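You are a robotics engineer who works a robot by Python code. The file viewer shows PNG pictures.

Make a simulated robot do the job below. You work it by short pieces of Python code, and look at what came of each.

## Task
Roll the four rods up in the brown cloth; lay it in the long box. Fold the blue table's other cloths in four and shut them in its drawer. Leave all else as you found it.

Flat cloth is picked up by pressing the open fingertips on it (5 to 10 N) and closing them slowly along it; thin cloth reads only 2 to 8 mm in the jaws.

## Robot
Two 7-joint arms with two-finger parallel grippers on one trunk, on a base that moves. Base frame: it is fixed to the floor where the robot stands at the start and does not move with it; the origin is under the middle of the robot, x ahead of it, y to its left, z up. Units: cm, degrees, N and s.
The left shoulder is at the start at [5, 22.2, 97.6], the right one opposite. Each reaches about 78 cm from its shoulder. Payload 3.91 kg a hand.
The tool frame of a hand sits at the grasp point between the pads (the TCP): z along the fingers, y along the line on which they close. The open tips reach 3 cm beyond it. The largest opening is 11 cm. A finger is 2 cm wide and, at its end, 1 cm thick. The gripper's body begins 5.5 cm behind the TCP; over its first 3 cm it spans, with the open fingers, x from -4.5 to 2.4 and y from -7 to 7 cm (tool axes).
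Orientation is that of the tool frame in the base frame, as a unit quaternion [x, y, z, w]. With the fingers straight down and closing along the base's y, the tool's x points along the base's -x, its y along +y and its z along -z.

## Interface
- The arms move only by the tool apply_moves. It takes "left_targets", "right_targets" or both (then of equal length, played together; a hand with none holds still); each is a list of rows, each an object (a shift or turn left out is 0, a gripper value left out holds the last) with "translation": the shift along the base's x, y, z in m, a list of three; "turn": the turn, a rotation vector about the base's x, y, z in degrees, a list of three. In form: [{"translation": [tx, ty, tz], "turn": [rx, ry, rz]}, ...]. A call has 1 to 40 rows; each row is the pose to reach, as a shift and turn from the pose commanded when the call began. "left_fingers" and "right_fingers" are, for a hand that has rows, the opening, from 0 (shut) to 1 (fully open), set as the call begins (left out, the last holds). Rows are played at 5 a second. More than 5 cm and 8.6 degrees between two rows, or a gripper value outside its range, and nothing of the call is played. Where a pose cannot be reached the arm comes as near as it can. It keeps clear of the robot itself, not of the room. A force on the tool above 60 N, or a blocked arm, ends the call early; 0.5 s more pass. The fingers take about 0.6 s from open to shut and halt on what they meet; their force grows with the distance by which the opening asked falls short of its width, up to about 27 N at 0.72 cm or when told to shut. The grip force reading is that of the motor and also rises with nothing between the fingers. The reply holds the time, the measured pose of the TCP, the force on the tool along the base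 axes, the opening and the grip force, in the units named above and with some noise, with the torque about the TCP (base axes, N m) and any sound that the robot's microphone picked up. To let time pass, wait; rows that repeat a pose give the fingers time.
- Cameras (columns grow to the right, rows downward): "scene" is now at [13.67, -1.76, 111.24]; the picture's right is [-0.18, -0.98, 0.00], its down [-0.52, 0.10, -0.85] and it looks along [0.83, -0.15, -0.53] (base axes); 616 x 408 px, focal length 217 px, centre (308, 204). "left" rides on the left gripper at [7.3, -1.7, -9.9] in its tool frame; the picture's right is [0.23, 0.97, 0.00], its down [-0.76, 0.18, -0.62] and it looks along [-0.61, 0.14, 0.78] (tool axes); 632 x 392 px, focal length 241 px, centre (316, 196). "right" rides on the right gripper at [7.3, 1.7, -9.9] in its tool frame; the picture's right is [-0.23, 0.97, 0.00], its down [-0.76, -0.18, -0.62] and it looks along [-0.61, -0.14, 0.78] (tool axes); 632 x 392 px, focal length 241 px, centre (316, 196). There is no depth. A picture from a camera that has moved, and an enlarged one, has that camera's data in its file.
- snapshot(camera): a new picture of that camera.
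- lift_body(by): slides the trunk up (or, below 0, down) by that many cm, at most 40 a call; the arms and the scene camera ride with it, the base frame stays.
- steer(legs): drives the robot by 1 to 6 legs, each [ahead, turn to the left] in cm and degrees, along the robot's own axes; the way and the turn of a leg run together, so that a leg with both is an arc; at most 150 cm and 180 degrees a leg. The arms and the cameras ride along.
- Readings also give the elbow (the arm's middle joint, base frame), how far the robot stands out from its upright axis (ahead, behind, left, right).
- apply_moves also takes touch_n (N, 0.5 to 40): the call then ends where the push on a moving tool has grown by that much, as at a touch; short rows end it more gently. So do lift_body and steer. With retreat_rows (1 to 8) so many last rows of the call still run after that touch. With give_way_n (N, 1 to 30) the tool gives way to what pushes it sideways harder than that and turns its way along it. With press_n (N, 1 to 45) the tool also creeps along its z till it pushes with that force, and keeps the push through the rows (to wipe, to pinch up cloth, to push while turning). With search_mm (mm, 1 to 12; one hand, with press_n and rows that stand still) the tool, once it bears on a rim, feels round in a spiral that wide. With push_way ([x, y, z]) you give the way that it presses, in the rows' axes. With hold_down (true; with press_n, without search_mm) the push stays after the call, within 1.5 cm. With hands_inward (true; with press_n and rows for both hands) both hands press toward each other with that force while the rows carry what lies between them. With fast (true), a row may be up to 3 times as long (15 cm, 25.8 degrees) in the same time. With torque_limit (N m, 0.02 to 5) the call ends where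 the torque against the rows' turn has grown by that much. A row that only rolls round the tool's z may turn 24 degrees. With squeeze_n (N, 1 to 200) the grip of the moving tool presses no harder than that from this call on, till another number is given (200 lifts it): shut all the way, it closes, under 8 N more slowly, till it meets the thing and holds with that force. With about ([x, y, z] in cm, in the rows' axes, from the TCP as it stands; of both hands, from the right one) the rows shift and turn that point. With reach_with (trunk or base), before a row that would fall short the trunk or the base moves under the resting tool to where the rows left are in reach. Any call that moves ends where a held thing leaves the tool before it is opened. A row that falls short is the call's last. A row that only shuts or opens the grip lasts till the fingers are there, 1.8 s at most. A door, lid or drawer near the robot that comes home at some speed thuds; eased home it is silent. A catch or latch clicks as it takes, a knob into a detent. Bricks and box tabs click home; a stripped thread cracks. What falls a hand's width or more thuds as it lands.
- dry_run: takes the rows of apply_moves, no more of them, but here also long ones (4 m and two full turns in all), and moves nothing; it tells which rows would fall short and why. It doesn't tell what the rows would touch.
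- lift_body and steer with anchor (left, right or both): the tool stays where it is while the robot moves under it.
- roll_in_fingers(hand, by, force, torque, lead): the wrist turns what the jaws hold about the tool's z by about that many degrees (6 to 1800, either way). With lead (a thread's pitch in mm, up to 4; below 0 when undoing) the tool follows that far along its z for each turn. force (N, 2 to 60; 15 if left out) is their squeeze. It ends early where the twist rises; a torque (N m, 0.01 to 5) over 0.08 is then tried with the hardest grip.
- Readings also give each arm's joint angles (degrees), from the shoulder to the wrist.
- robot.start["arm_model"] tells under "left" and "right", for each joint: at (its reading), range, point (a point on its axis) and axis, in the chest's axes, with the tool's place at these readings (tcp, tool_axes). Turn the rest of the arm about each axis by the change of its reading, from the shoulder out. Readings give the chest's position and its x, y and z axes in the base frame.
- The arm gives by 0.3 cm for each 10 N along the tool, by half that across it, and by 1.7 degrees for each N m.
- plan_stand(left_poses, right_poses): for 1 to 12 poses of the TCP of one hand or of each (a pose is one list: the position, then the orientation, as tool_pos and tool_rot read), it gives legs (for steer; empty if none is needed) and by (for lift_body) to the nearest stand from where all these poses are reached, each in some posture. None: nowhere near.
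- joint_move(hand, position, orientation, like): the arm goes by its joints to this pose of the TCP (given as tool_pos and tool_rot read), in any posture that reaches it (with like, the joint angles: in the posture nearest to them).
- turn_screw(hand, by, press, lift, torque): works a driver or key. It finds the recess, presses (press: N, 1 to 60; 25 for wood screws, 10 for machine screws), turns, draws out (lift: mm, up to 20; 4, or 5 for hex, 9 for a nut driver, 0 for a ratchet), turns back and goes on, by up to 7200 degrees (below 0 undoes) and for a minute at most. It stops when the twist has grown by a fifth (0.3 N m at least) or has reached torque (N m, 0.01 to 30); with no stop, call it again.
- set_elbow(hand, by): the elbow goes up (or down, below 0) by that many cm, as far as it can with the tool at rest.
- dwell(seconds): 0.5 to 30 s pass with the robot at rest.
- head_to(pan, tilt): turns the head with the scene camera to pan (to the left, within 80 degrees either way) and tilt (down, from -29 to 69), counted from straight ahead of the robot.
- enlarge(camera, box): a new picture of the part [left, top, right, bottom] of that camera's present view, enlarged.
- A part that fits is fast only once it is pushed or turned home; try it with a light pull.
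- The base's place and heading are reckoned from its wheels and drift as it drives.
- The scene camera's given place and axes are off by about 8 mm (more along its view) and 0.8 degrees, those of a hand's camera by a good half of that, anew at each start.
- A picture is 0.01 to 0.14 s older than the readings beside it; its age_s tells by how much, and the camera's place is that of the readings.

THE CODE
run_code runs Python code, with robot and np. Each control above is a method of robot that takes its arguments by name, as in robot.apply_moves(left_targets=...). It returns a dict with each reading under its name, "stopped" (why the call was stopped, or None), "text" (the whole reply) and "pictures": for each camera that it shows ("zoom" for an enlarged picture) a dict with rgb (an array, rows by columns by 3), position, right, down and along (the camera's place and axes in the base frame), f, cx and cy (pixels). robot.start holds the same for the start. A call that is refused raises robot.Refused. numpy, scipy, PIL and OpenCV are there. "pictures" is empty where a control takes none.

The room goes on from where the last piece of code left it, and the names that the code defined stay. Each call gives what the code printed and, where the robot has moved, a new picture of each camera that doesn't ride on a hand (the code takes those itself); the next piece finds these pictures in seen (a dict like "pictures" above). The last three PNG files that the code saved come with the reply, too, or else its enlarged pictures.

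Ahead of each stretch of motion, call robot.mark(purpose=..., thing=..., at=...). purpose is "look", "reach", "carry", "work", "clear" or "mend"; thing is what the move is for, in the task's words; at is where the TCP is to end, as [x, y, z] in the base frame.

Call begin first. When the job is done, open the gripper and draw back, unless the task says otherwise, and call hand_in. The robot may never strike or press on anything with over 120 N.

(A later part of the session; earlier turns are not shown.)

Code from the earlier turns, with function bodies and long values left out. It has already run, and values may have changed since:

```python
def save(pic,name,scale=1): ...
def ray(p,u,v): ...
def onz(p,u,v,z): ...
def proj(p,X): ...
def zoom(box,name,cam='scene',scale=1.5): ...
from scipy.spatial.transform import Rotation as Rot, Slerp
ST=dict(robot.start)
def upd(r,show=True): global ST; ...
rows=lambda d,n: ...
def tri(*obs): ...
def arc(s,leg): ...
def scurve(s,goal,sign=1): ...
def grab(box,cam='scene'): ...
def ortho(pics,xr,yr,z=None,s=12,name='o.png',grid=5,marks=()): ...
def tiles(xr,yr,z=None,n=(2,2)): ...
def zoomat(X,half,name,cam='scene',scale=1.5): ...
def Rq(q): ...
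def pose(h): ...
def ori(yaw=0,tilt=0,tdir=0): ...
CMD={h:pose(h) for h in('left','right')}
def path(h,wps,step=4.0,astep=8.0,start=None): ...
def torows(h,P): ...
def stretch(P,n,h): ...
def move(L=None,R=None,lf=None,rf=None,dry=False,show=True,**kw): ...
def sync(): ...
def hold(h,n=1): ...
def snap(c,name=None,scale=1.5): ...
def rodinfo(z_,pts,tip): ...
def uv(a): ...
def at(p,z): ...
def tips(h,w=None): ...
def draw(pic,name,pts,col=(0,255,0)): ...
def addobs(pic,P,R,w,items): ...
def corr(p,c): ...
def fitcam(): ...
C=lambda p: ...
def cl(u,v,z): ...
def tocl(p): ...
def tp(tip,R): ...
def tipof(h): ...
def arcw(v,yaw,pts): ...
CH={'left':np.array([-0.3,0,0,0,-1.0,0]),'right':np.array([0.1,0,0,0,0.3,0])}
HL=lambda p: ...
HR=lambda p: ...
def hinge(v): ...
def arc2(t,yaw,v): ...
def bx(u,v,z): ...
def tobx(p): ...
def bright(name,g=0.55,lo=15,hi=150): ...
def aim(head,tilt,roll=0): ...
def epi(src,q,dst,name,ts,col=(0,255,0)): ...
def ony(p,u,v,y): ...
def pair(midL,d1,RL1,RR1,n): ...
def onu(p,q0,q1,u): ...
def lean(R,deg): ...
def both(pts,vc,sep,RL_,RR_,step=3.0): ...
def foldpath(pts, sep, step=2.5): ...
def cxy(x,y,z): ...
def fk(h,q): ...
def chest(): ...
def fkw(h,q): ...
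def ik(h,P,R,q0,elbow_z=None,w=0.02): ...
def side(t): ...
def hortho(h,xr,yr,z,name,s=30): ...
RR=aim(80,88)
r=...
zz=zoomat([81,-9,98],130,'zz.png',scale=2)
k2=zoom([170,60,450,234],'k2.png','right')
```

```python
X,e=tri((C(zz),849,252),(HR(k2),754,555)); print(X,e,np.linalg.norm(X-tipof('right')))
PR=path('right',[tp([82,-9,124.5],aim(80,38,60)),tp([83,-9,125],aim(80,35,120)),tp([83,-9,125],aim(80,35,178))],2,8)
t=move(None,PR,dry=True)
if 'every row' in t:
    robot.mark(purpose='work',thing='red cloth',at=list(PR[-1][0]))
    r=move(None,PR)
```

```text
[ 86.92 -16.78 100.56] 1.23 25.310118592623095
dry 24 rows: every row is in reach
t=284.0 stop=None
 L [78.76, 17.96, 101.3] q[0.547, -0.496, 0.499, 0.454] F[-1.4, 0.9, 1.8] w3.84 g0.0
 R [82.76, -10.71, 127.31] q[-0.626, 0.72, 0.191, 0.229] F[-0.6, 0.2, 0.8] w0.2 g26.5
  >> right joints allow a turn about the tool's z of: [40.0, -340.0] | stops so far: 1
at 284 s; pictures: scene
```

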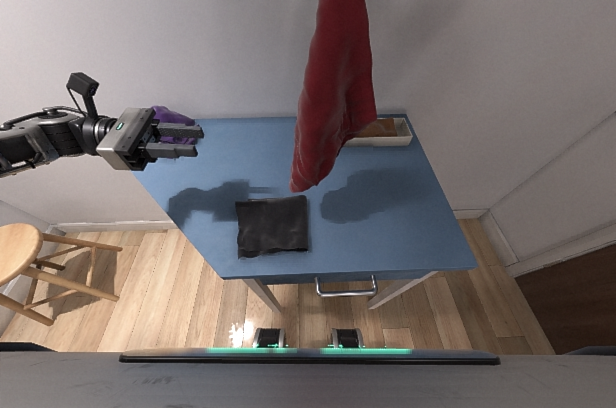

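```python
zz=zoomat([81,-7,99],110,'zz.png',scale=2); bright('zz.png',0.7,5,190)
k5=zoom([180,0,460,174],'k5.png','left',scale=1.9); bright('k5.png',0.8,5,190)
```

```text
at 286 s; pictures: zz.png, k5.png
```

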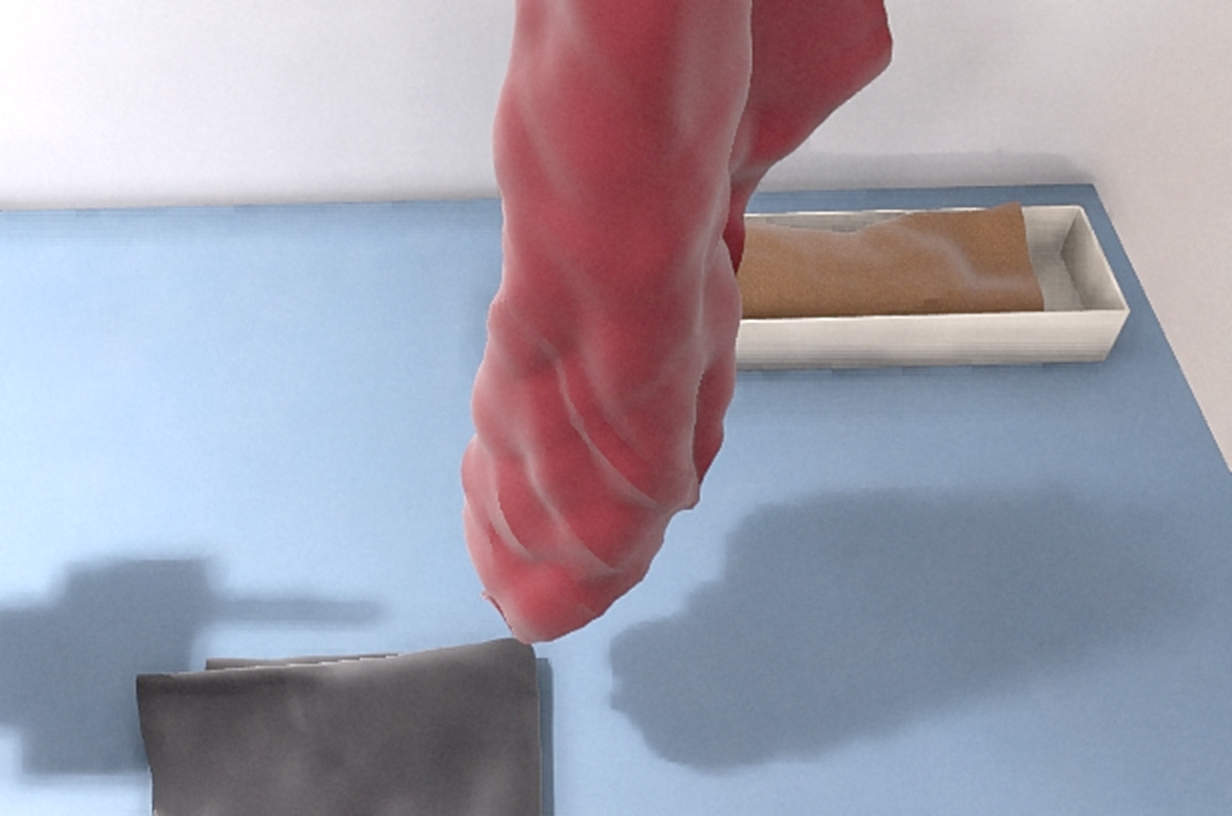

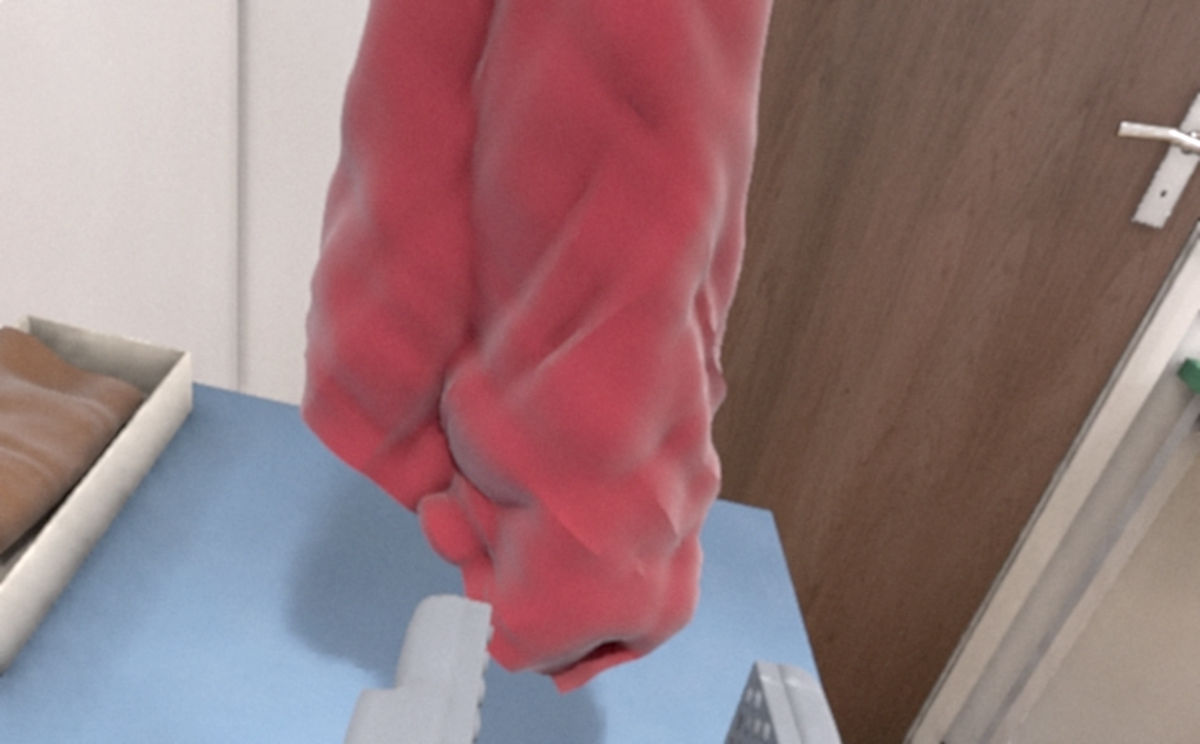

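```python
hr=snap('right','hr.png'); bright('hr.png',0.7,5,190)
print(ST['right_joint angles'],ST['right_elbow'])
R0=CMD['right'][1]; T0=tipof('right')
for a in (-45,-80,-110):
    print(a); move(None,path('right',[tp(T0,Rot.from_euler('z',a/2,degrees=True)*R0),tp(T0,Rot.from_euler('z',a,degrees=True)*R0)]),dry=True)
```

```text
[147.3, 30.7, -123.8, 88.7, -24.1, 65.1, 142.8] [61.0, -41.9, 139.4]
-45
dry 6 rows: right hand would fall short: row 6 (row 6: joint 1, 3, 7 at its end (1 is at the shoulder); short by 0.4 cm and 10.0 degrees; another posture of the arm reaches the last pose; with reach_with the robot looks for a place from which the rows are in reach)
-80
dry 10 rows: right hand would fall short: row 5, 6, 7, 8, 9, 10 (row 5: joint 1, 3, 7 at its end (1 is at the shoulder); short by 0.3 cm and 5.0 degrees; another posture of the arm reaches the last pose; with reach_with the robot looks for a place from which the rows are in reach)
-110
dry 14 rows: right hand would fall short: row 5, 6, 7, 8, 9, 10, 11, 12, 13, 14 (row 5: joint 1, 3, 7 at its end (1 is at the shoulder); short by 0.2 cm and 4.0 degrees; another posture of the arm reaches the last pose; with reach_with the robot looks for a place from which the rows are in reach)
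at 289 s; pictures: scene, hr.png
```

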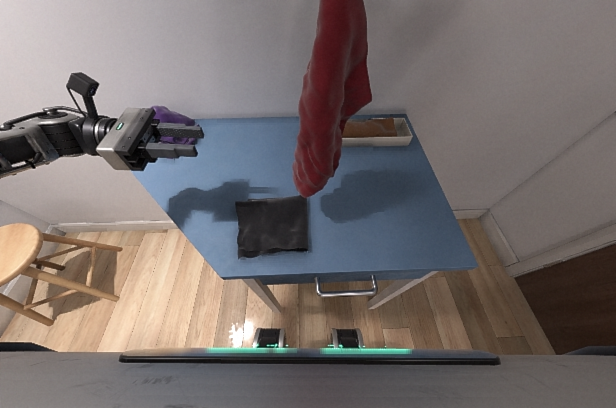

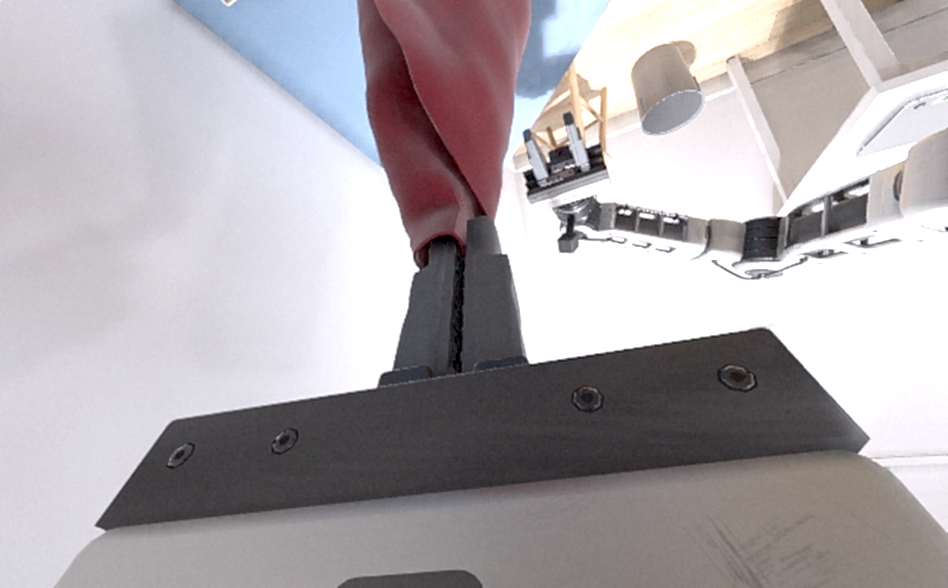

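```python
y0=-278
PR=path('right',[tp([82,-9,124],ori(y0+15,15,80)),tp([81,-9,123],ori(y0+45,4,80)),tp([81,-9,123],ori(y0+110,4,80)),tp([81,-9,123],ori(y0+160,4,80))],2,7)
t=move(None,PR,dry=True)
if 'every row' in t:
    robot.mark(purpose='mend',thing='red cloth',at=list(PR[-1][0]))
    r=move(None,PR)
```

```text
dry 27 rows: every row is in reach
t=294.6 stop=None
 L [78.75, 17.97, 101.3] q[0.547, -0.496, 0.499, 0.454] F[-1.3, 0.9, 1.6] w3.84 g0.0
 R [81.02, -9.25, 125.86] q[0.857, 0.513, 0.027, -0.026] F[0.7, 0.7, 1.2] w0.2 g26.9
  >> right joints allow a turn about the tool's z of: [190.0, -180.0] | stops so far: 1
at 295 s; pictures: scene
```

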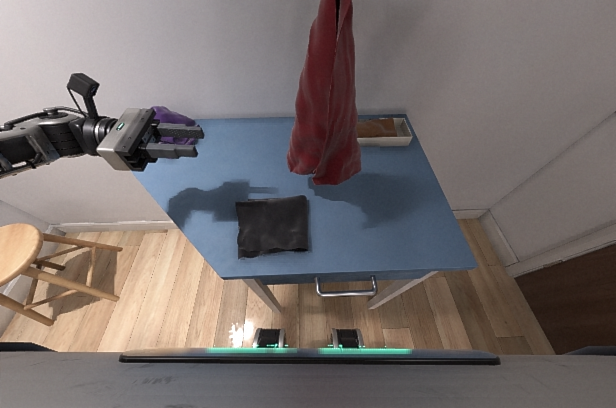

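```python
zz=zoomat([81,-7,99],110,'zz.png',scale=2); bright('zz.png',0.7,5,190)
k5=zoom([180,0,460,174],'k5.png','left',scale=1.9); bright('k5.png',0.8,5,190)
```

```text
at 296 s; pictures: zz.png, k5.png
```

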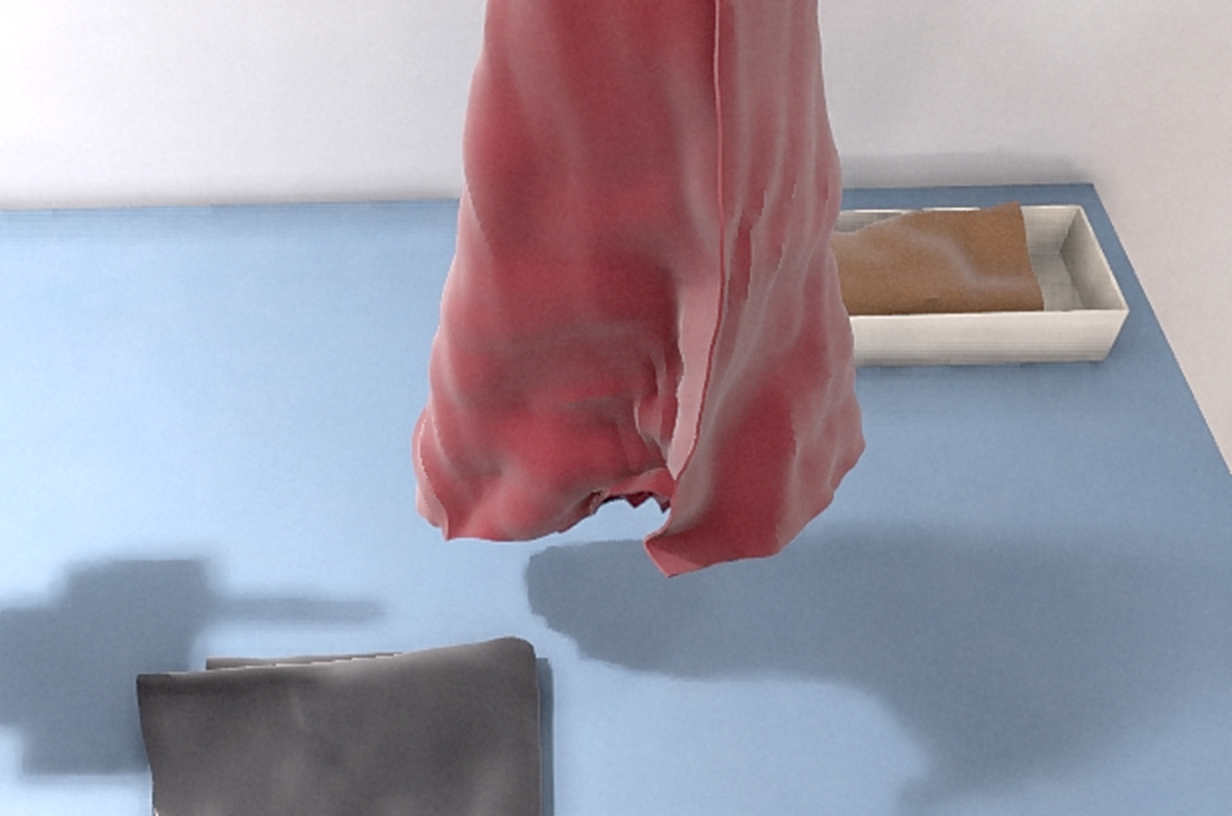

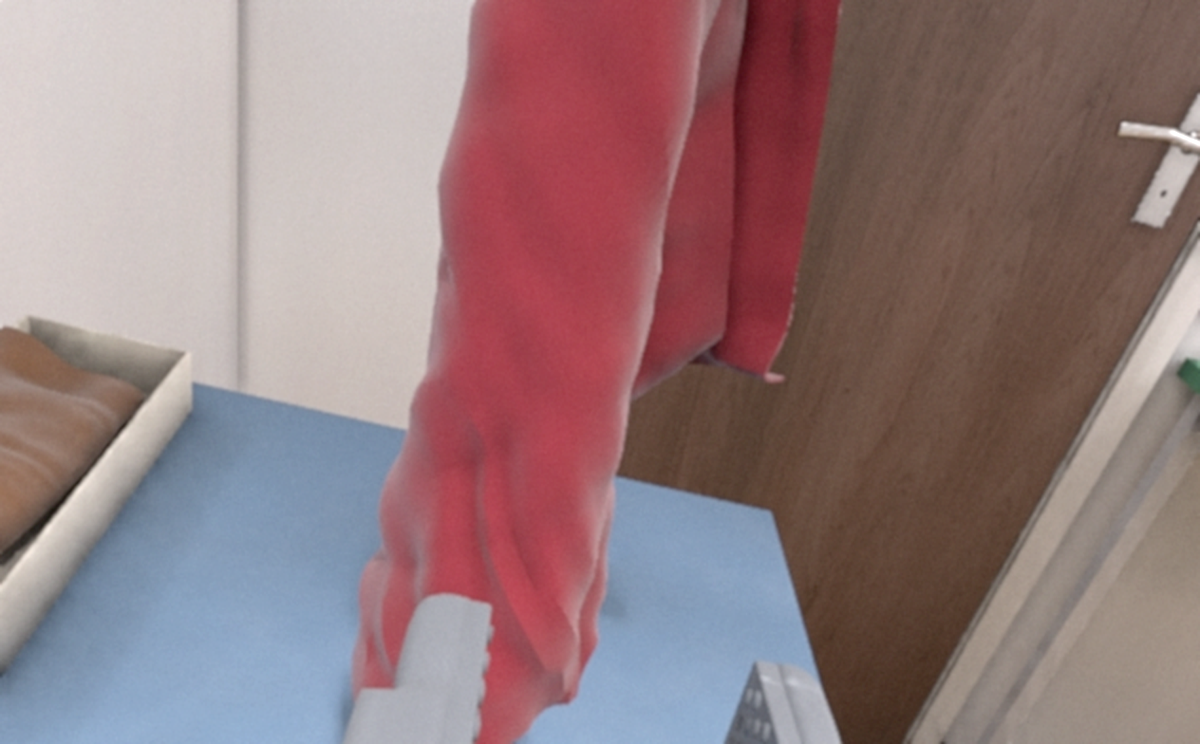

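```python
X,e=tri((C(zz),668,577),(HL(k5),783,378)); T0=tipof('right'); print(X,e,np.linalg.norm(X-T0))
Rz=Rot.from_euler('z',-60,degrees=True); T1=np.array([83,-9,123.]); Xp=T1+Rz.apply(X-T0); print(Xp)
PR=path('right',[tp(T1,Rz*CMD['right'][1])],2,6)
hd=-55
PL=path('left',[tp(Xp+[0,0,1.2]-7*uv(hd),aim(hd,86))],3)
t=move(PL,PR,dry=True)
if 'every row' in t:
    robot.mark(purpose='reach',thing='red cloth',at=list(Xp))
    r=move(PL,PR,lf=0.32)
```

```text
[74.7  -9.   97.71] 0.82 25.95453723145594
[79.83913841 -3.45924716 97.84156176]
dry 10 rows: every row is in reach
t=301.6 stop=None
 L [74.13, 4.71, 99.31] q[0.65, -0.336, 0.605, 0.314] F[1.3, 1.9, 1.0] w3.52 g0.2
 R [82.8, -9.05, 125.85] q[0.999, 0.018, 0.033, -0.01] F[1.2, 0.6, 1.0] w0.2 g27.2
  >> left joints allow a turn about the tool's z of: [120.0, -360.0] | right joints allow a turn about the tool's z of: [130.0, -240.0] | stops so far: 1
at 302 s; pictures: scene
```

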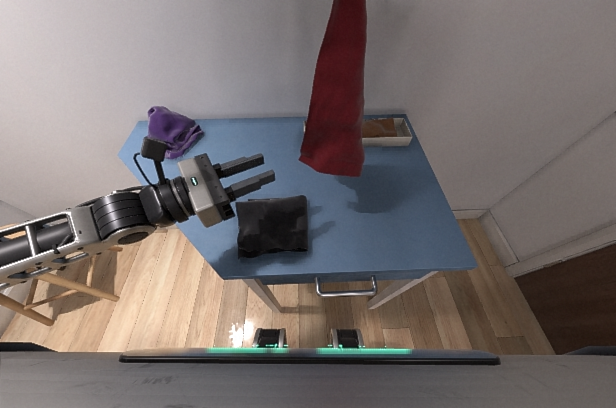

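```python
zz=zoomat(Xp,70,'zz.png'); bright('zz.png',0.7,5,190)
k5=zoom([200,20,440,200],'k5.png','left'); bright('k5.png',0.8,5,190)
```

```text
at 303 s; pictures: zz.png, k5.png
```

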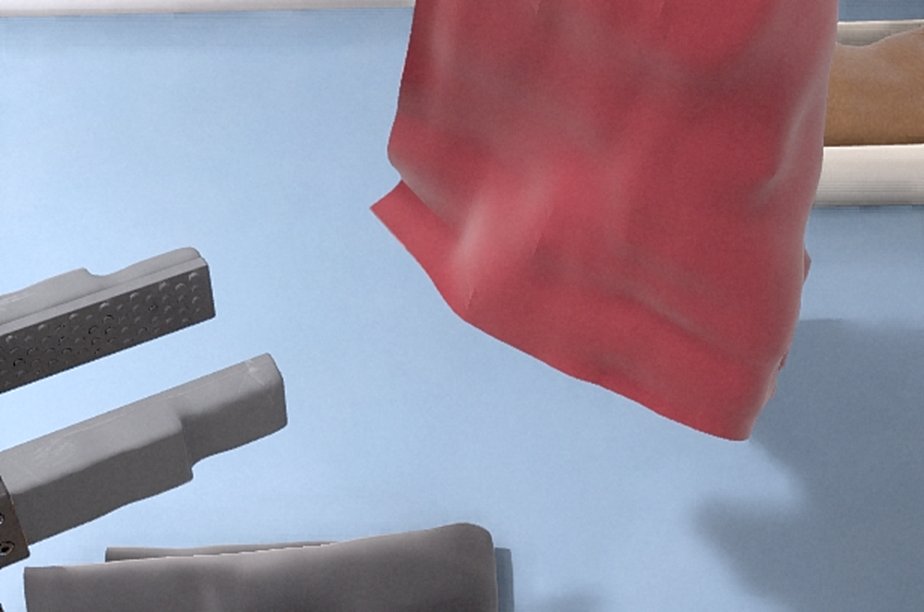

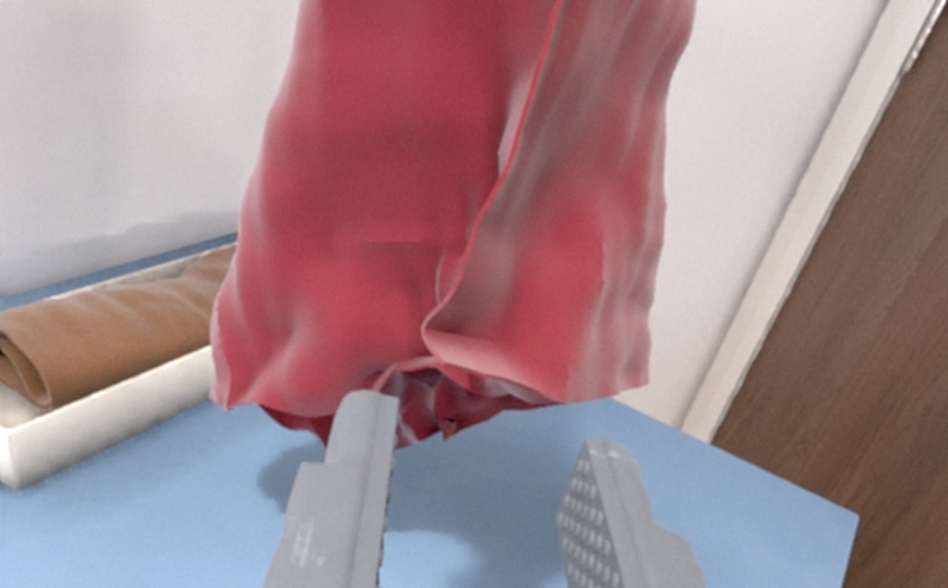

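```python
for n,a,b in [('tip',(370,208),(445,361)),('bend',(388,152),(424,325)),('b1',(465,320),(520,382)),('b1b',(465,320),(560,400)),('b2',(748,440),(648,385)),('up',(412,10),(480,215))]:
    X,e=tri((C(zz),*a),(HL(k5),*b)); print(n,X,e,np.linalg.norm(X-tipof('right')).round(1))
k6=zoom([290,95,390,160],'k6.png','left'); bright('k6.png',0.9,20,190)
```

```text
tip [79.74 -0.67 99.19] 0.73 25.3
bend [80.97 -1.09 99.74] 1.04 24.5
b1 [78.51 -3.46 97.44] 0.11 26.4
b1b [77.58 -3.5  97.83] 0.29 26.2
b2 [ 77.45 -11.94  94.71] 0.51 28.8
up [ 81.18  -2.   103.03] 1.94 21.1
at 304 s; pictures: k6.png
```

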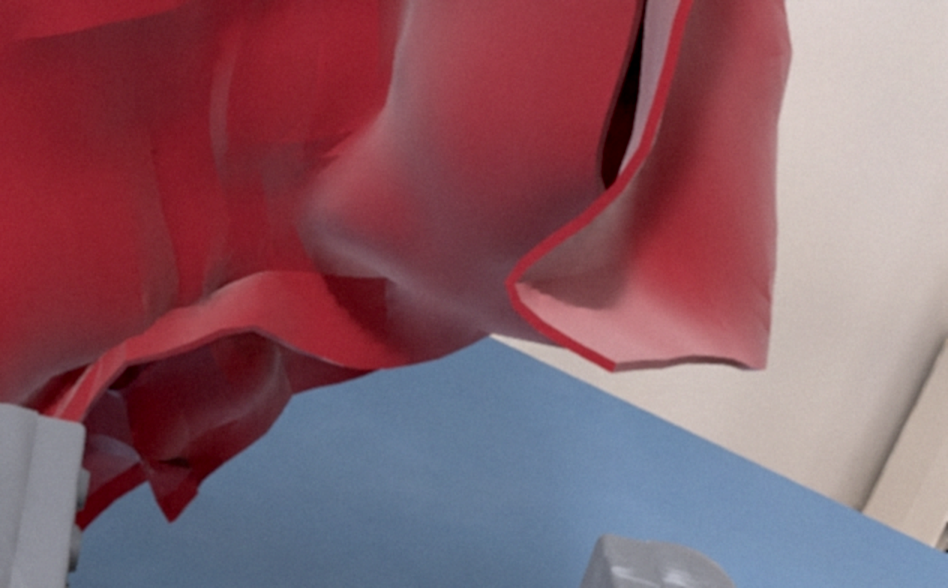

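```python
r=upd(robot.dwell(seconds=2.0),False)
zz=zoomat(Xp,70,'zz.png'); 
k5=zoom([240,40,440,180],'k5.png','left')
z2=zoomat(Xp,70,'z2.png')
print('scene change',np.abs(np.asarray(zz['rgb']).astype(float)-np.asarray(z2['rgb'])).max(2).__gt__(40).sum())
bright('zz.png',0.7,5,190); bright('k5.png',0.8,5,190)
```

```text
scene change 7203
at 307 s; pictures: scene, z2.png, zz.png, k5.png
```

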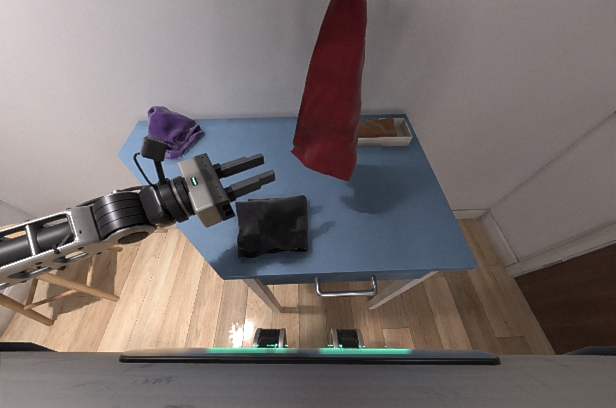

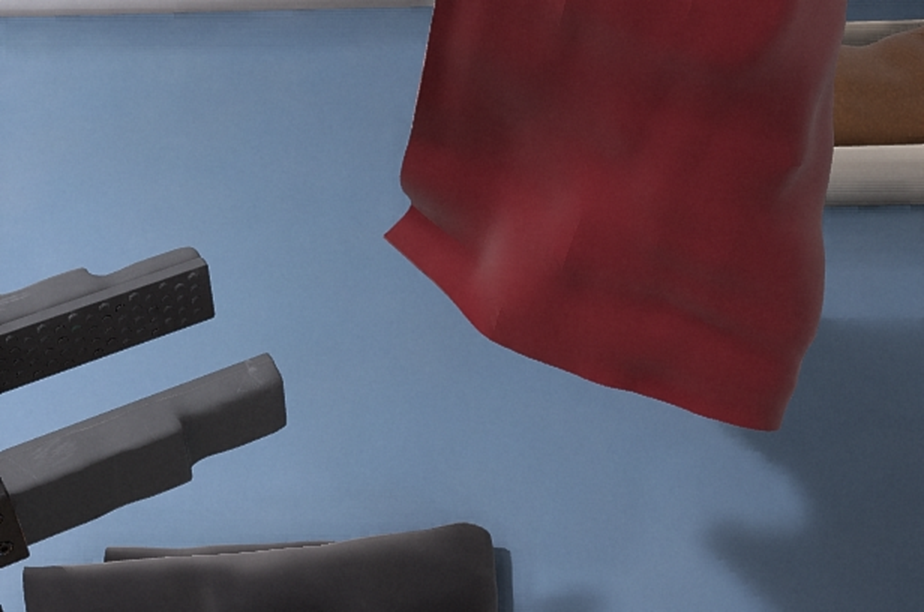

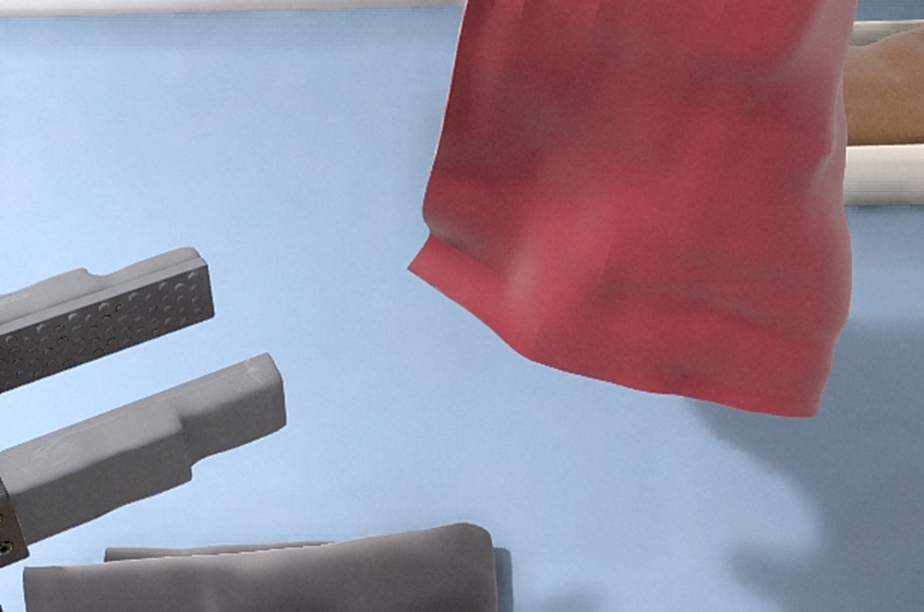

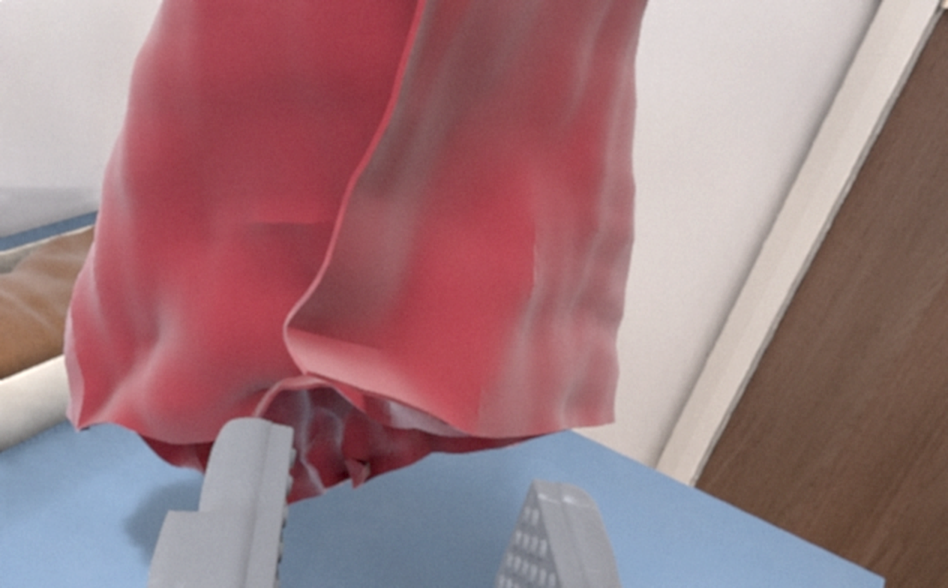

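```python
def redmask(p):
    a=np.asarray(p['rgb']).astype(float); return (a[...,0]>1.45*a[...,1])&(a[...,0]>1.3*a[...,2])&(a[...,0]>40)
p=robot.snapshot(camera='scene')['pictures']['scene']; u0,v0=proj(p,Xp)
box=[u0-40,v0-26,u0+40,v0+27]
out=[]
for i in range(16):
    z=grab(box); m=redmask(z); m[:60]=0; ys,xs=np.nonzero(m); k=np.argmin(xs-0.15*ys)
    out.append(ony(C(z),xs[k],ys[k],0) if False else onz(C(z),xs[k],ys[k],98.3))
print(np.array(out).round(1)[:,:2].tolist())
```

```text
[[80.7, -0.9], [80.7, -0.9], [80.7, -0.9], [80.7, -0.9], [80.7, -0.9], [80.7, -0.9], [80.7, -0.9], [80.7, -0.9], [80.7, -0.9], [80.7, -0.9], [80.7, -0.9], [80.7, -0.9], [80.7, -0.9], [80.7, -0.9], [80.7, -0.9], [80.7, -0.9]]
at 307 s; pictures: 551_zoom.png, 552_zoom.png, 553_zoom.png
```

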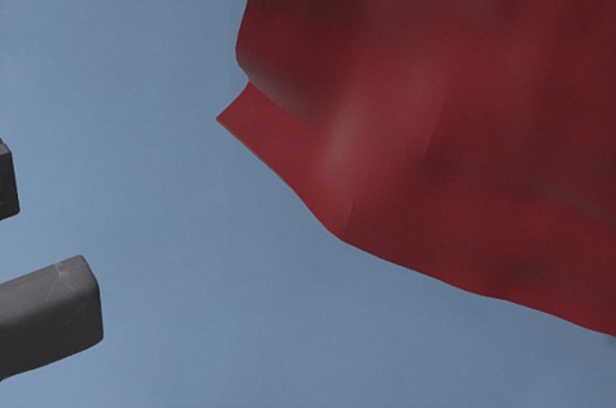

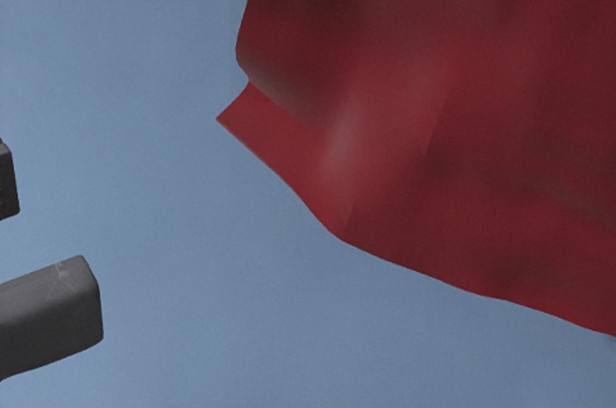

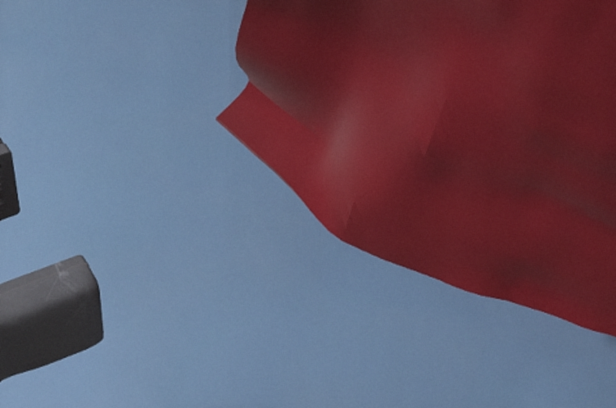

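```python
zz=zoomat(Xp,70,'zz.png'); bright('zz.png',0.7,5,190)
k5=zoom([240,40,440,180],'k5.png','left'); bright('k5.png',0.8,5,190)
```

```text
at 307 s; pictures: zz.png, k5.png
```

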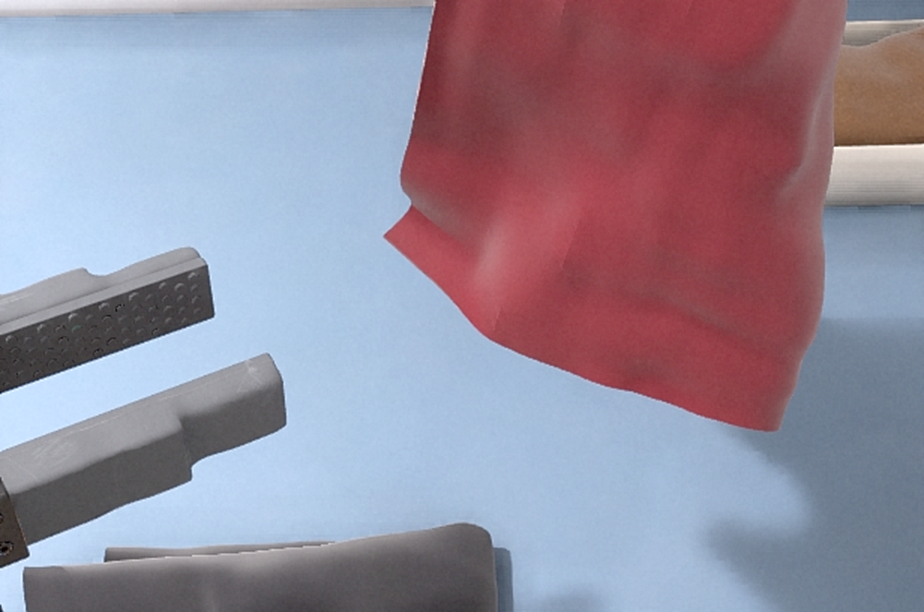

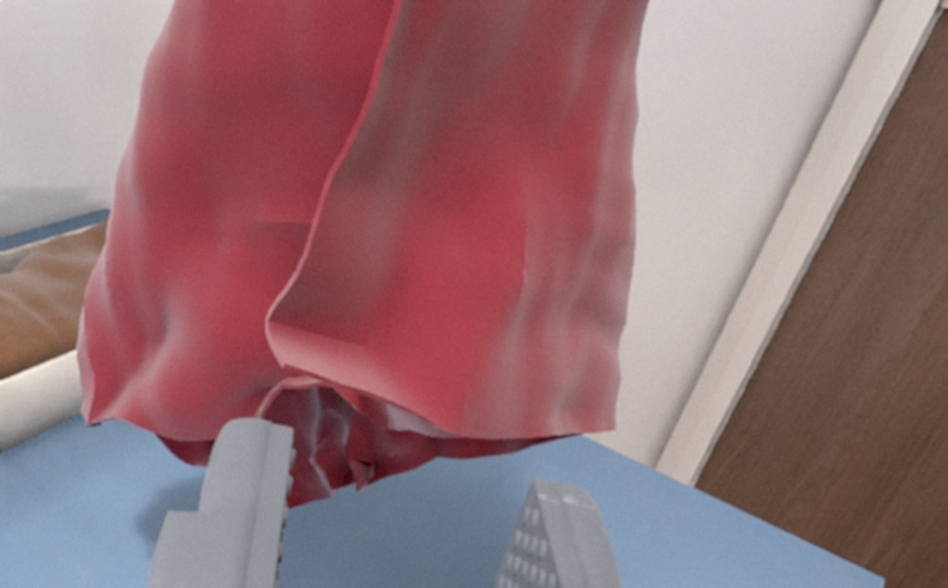

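```python
for n,a,b in [('tip',(384,236),(283,365)),('bend',(411,205),(268,322)),('bend2',(401,180),(297,272)),('b1',(492,338),(466,432)),('b2',(777,430),(614,430)),('up',(432,10),(350,135))]:
    X,e=tri((C(zz),*a),(HL(k5),*b)); print(n,X,e,np.linalg.norm(X-tipof('right')).round(1))
```

```text
tip [80.97 -0.89 98.03] 0.01 26.2
bend [82.02 -1.58 98.28] 0.02 25.7
bend2 [81.46 -1.43 99.62] 0.07 24.5
b1 [78.4  -4.24 96.75] 0.02 26.9
b2 [ 77.81 -12.84  94.09] 0.06 29.5
up [ 82.41  -2.48 102.9 ] 1.37 21.0
at 307 s; pictures: none, as the robot has not moved
```

```python
hd=-98; RL=aim(hd,86); G=cxy(80.4,-3.3,98.7)
PL=path('left',[tp(G-6*uv(hd),RL)+(2,),tp(G,RL)+(1.5,)])
t=move(PL,None,dry=True)
if 'every row' in t:
    r=move(PL,None,lf=0.48)
    zz=zoomat(Xp,70,'zz.png'); bright('zz.png',0.7,5,190)
    k5=zoom([220,40,440,200],'k5.png','left'); bright('k5.png',0.8,5,190)
```

```text
dry 10 rows: every row is in reach
t=309.8 stop=None
 L [80.83, -0.32, 98.94] q[-0.484, 0.549, -0.447, -0.514] F[-1.9, 3.8, 0.6] w5.32 g0.2
 R [82.85, -9.06, 125.92] q[0.999, 0.019, 0.033, -0.01] F[1.7, 1.1, 2.5] w0.2 g26.8
  >> left joints allow a turn about the tool's z of: [90.0, -310.0] | stops so far: 1
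at 311 s; pictures: scene, zz.png, k5.png
```

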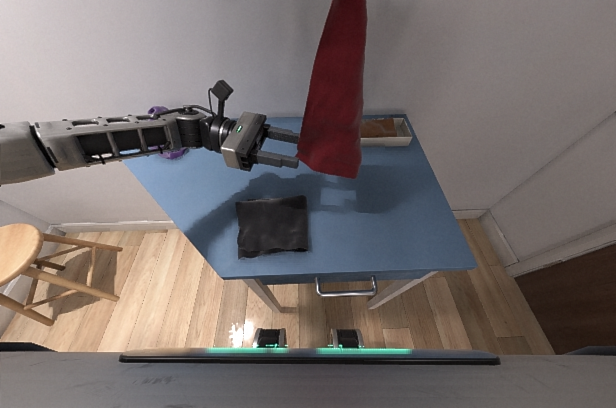

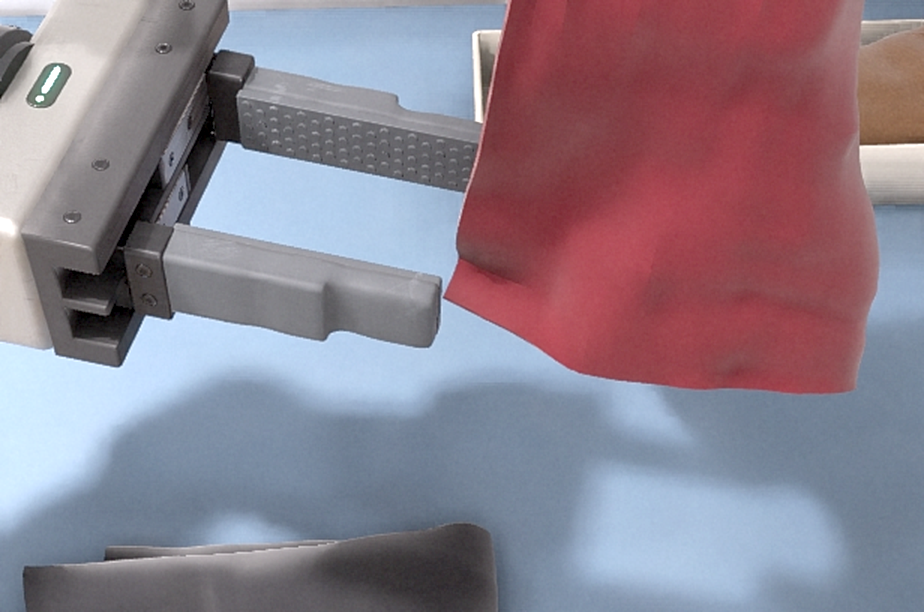

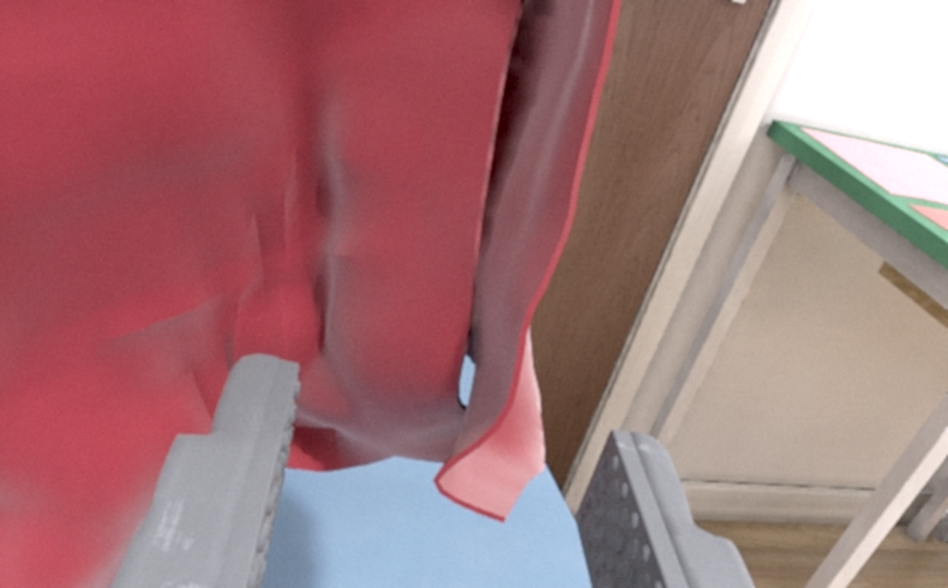

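```python
def pairpics(X,h,half=70,box=(220,40,440,200)):
    z_=zoomat(X,half,'zz.png'); k_=zoom(list(box),'k5.png',h); z2=zoomat(X,half,'/tmp/z2.png')
    print('moving px',int((np.abs(np.asarray(z_['rgb']).astype(float)-np.asarray(z2['rgb'])).max(2)>40).sum()))
    bright('zz.png',0.7,5,190); bright('k5.png',0.8,5,190); return C(z_),corr(k_,CH[h])
zs,kh=pairpics(Xp,'left')
```

```text
moving px 0
at 311 s; pictures: z2.png, zz.png, k5.png
```

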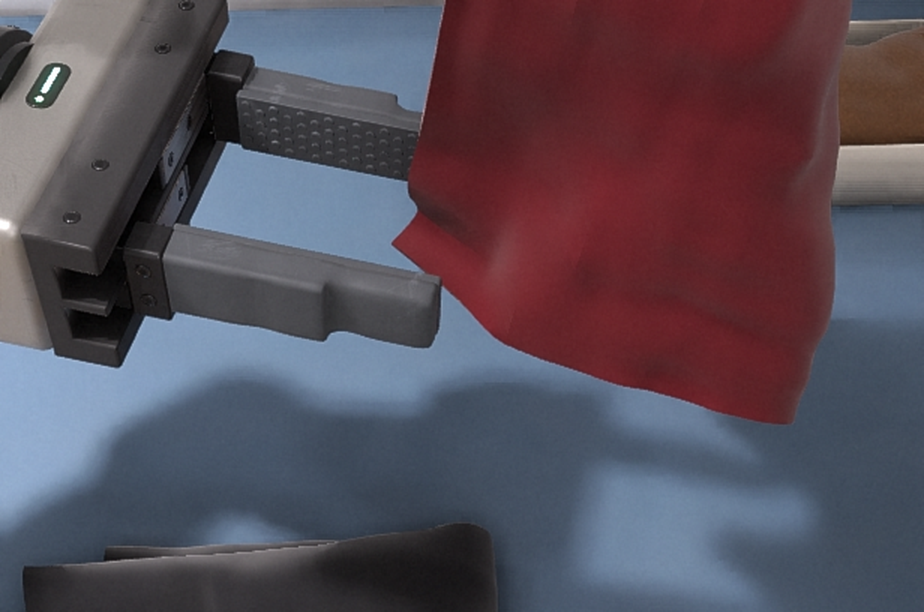

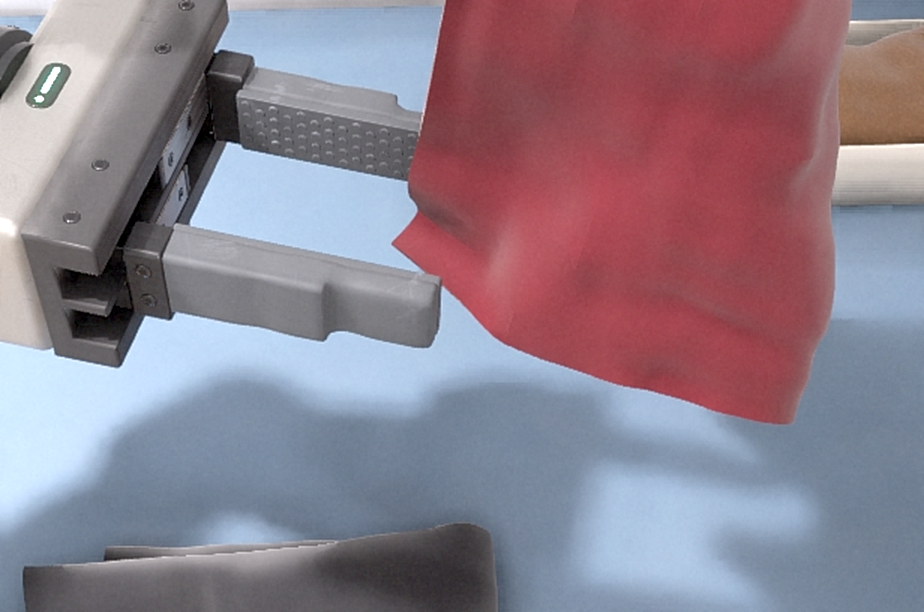

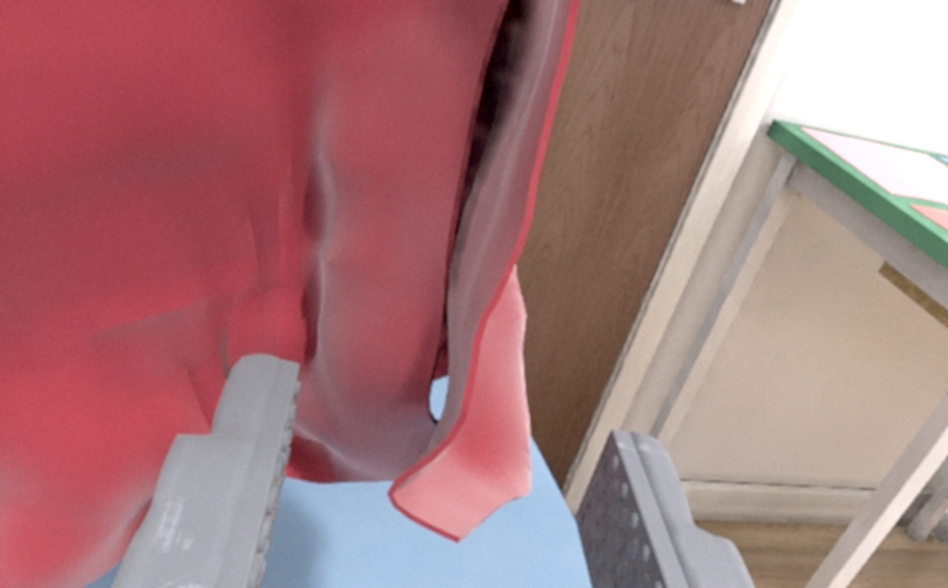

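```python
G=cxy(79.8,-4.6,98.6)
r=move(path('left',[tp(G,RL)],0.8),None,lf=0.4,show=False)
r=move(hold('left',3),None,lf=0)
zs,kh=pairpics(Xp,'left'); print(np.linalg.norm(tipof('left')-tipof('right')))
```

```text
t=313.2 stop=None
 L [80.19, -1.61, 98.87] q[-0.483, 0.55, -0.447, -0.514] F[0.0, 3.0, 1.5] w0.2 g26.8
 R [82.87, -9.08, 125.9] q[0.999, 0.019, 0.033, -0.01] F[1.6, 1.1, 2.5] w0.2 g26.9
  >> left joints allow a turn about the tool's z of: [90.0, -310.0] | stops so far: 1
moving px 782
24.872687521113033
at 314 s; pictures: scene, z2.png, zz.png, k5.png
```

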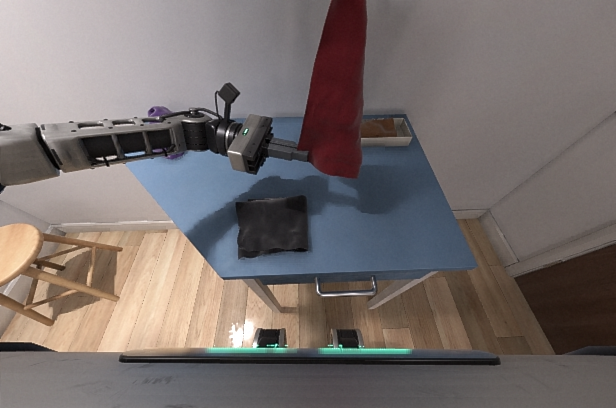

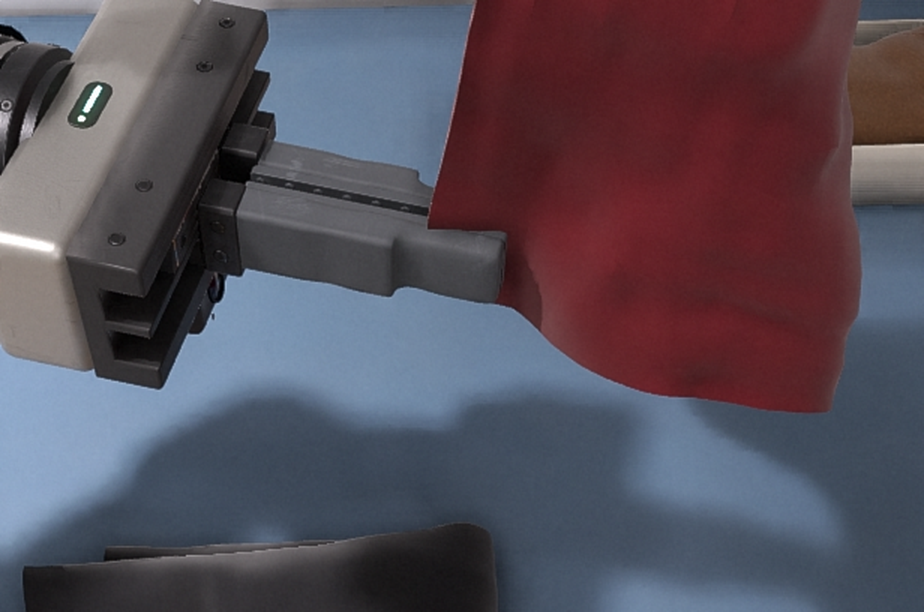

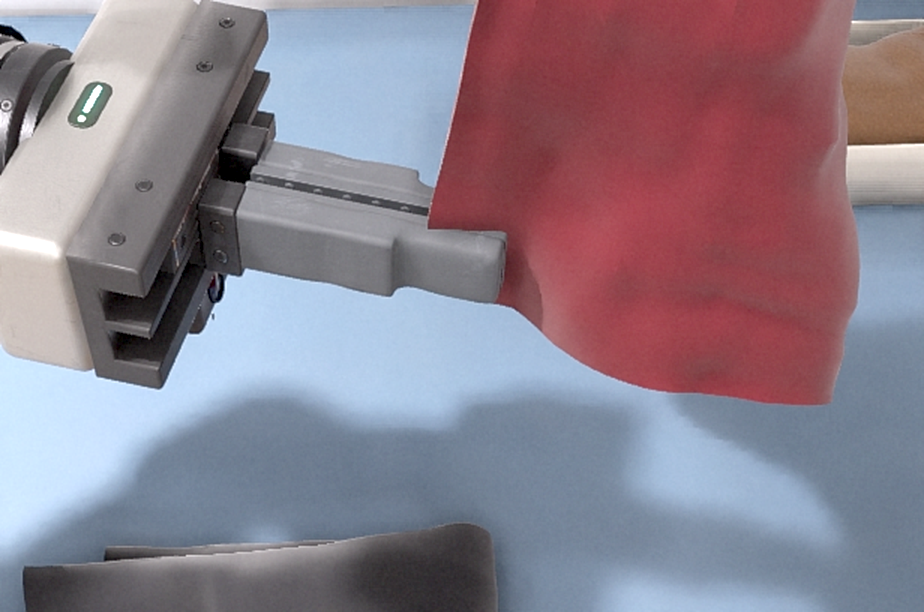

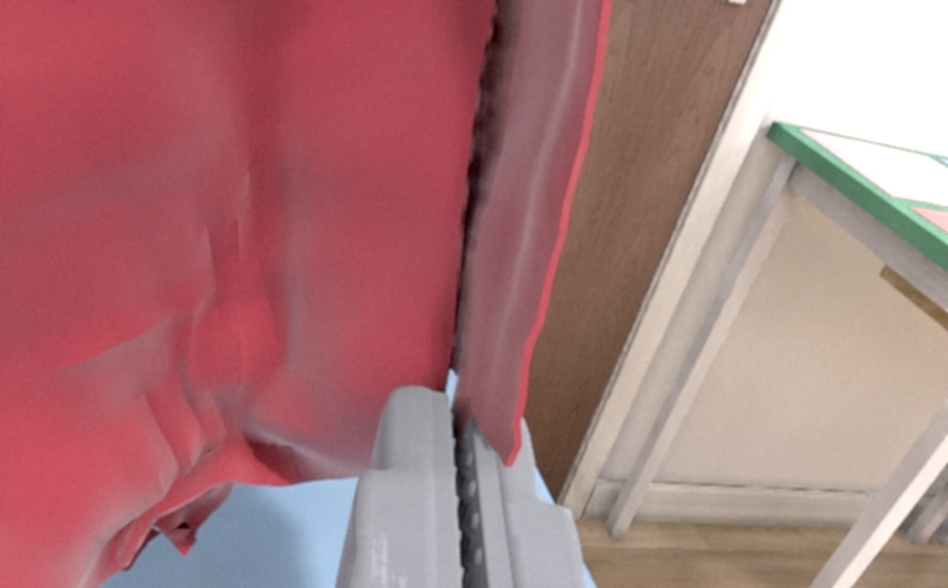

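```python
k2=zoom([170,40,450,234],'k2.png','right'); bright('k2.png',0.7,5,190)
zz=zoomat([83,-8,116],100,'zz.png'); bright('zz.png',0.7,5,190)
```

```text
at 314 s; pictures: k2.png, zz.png
```

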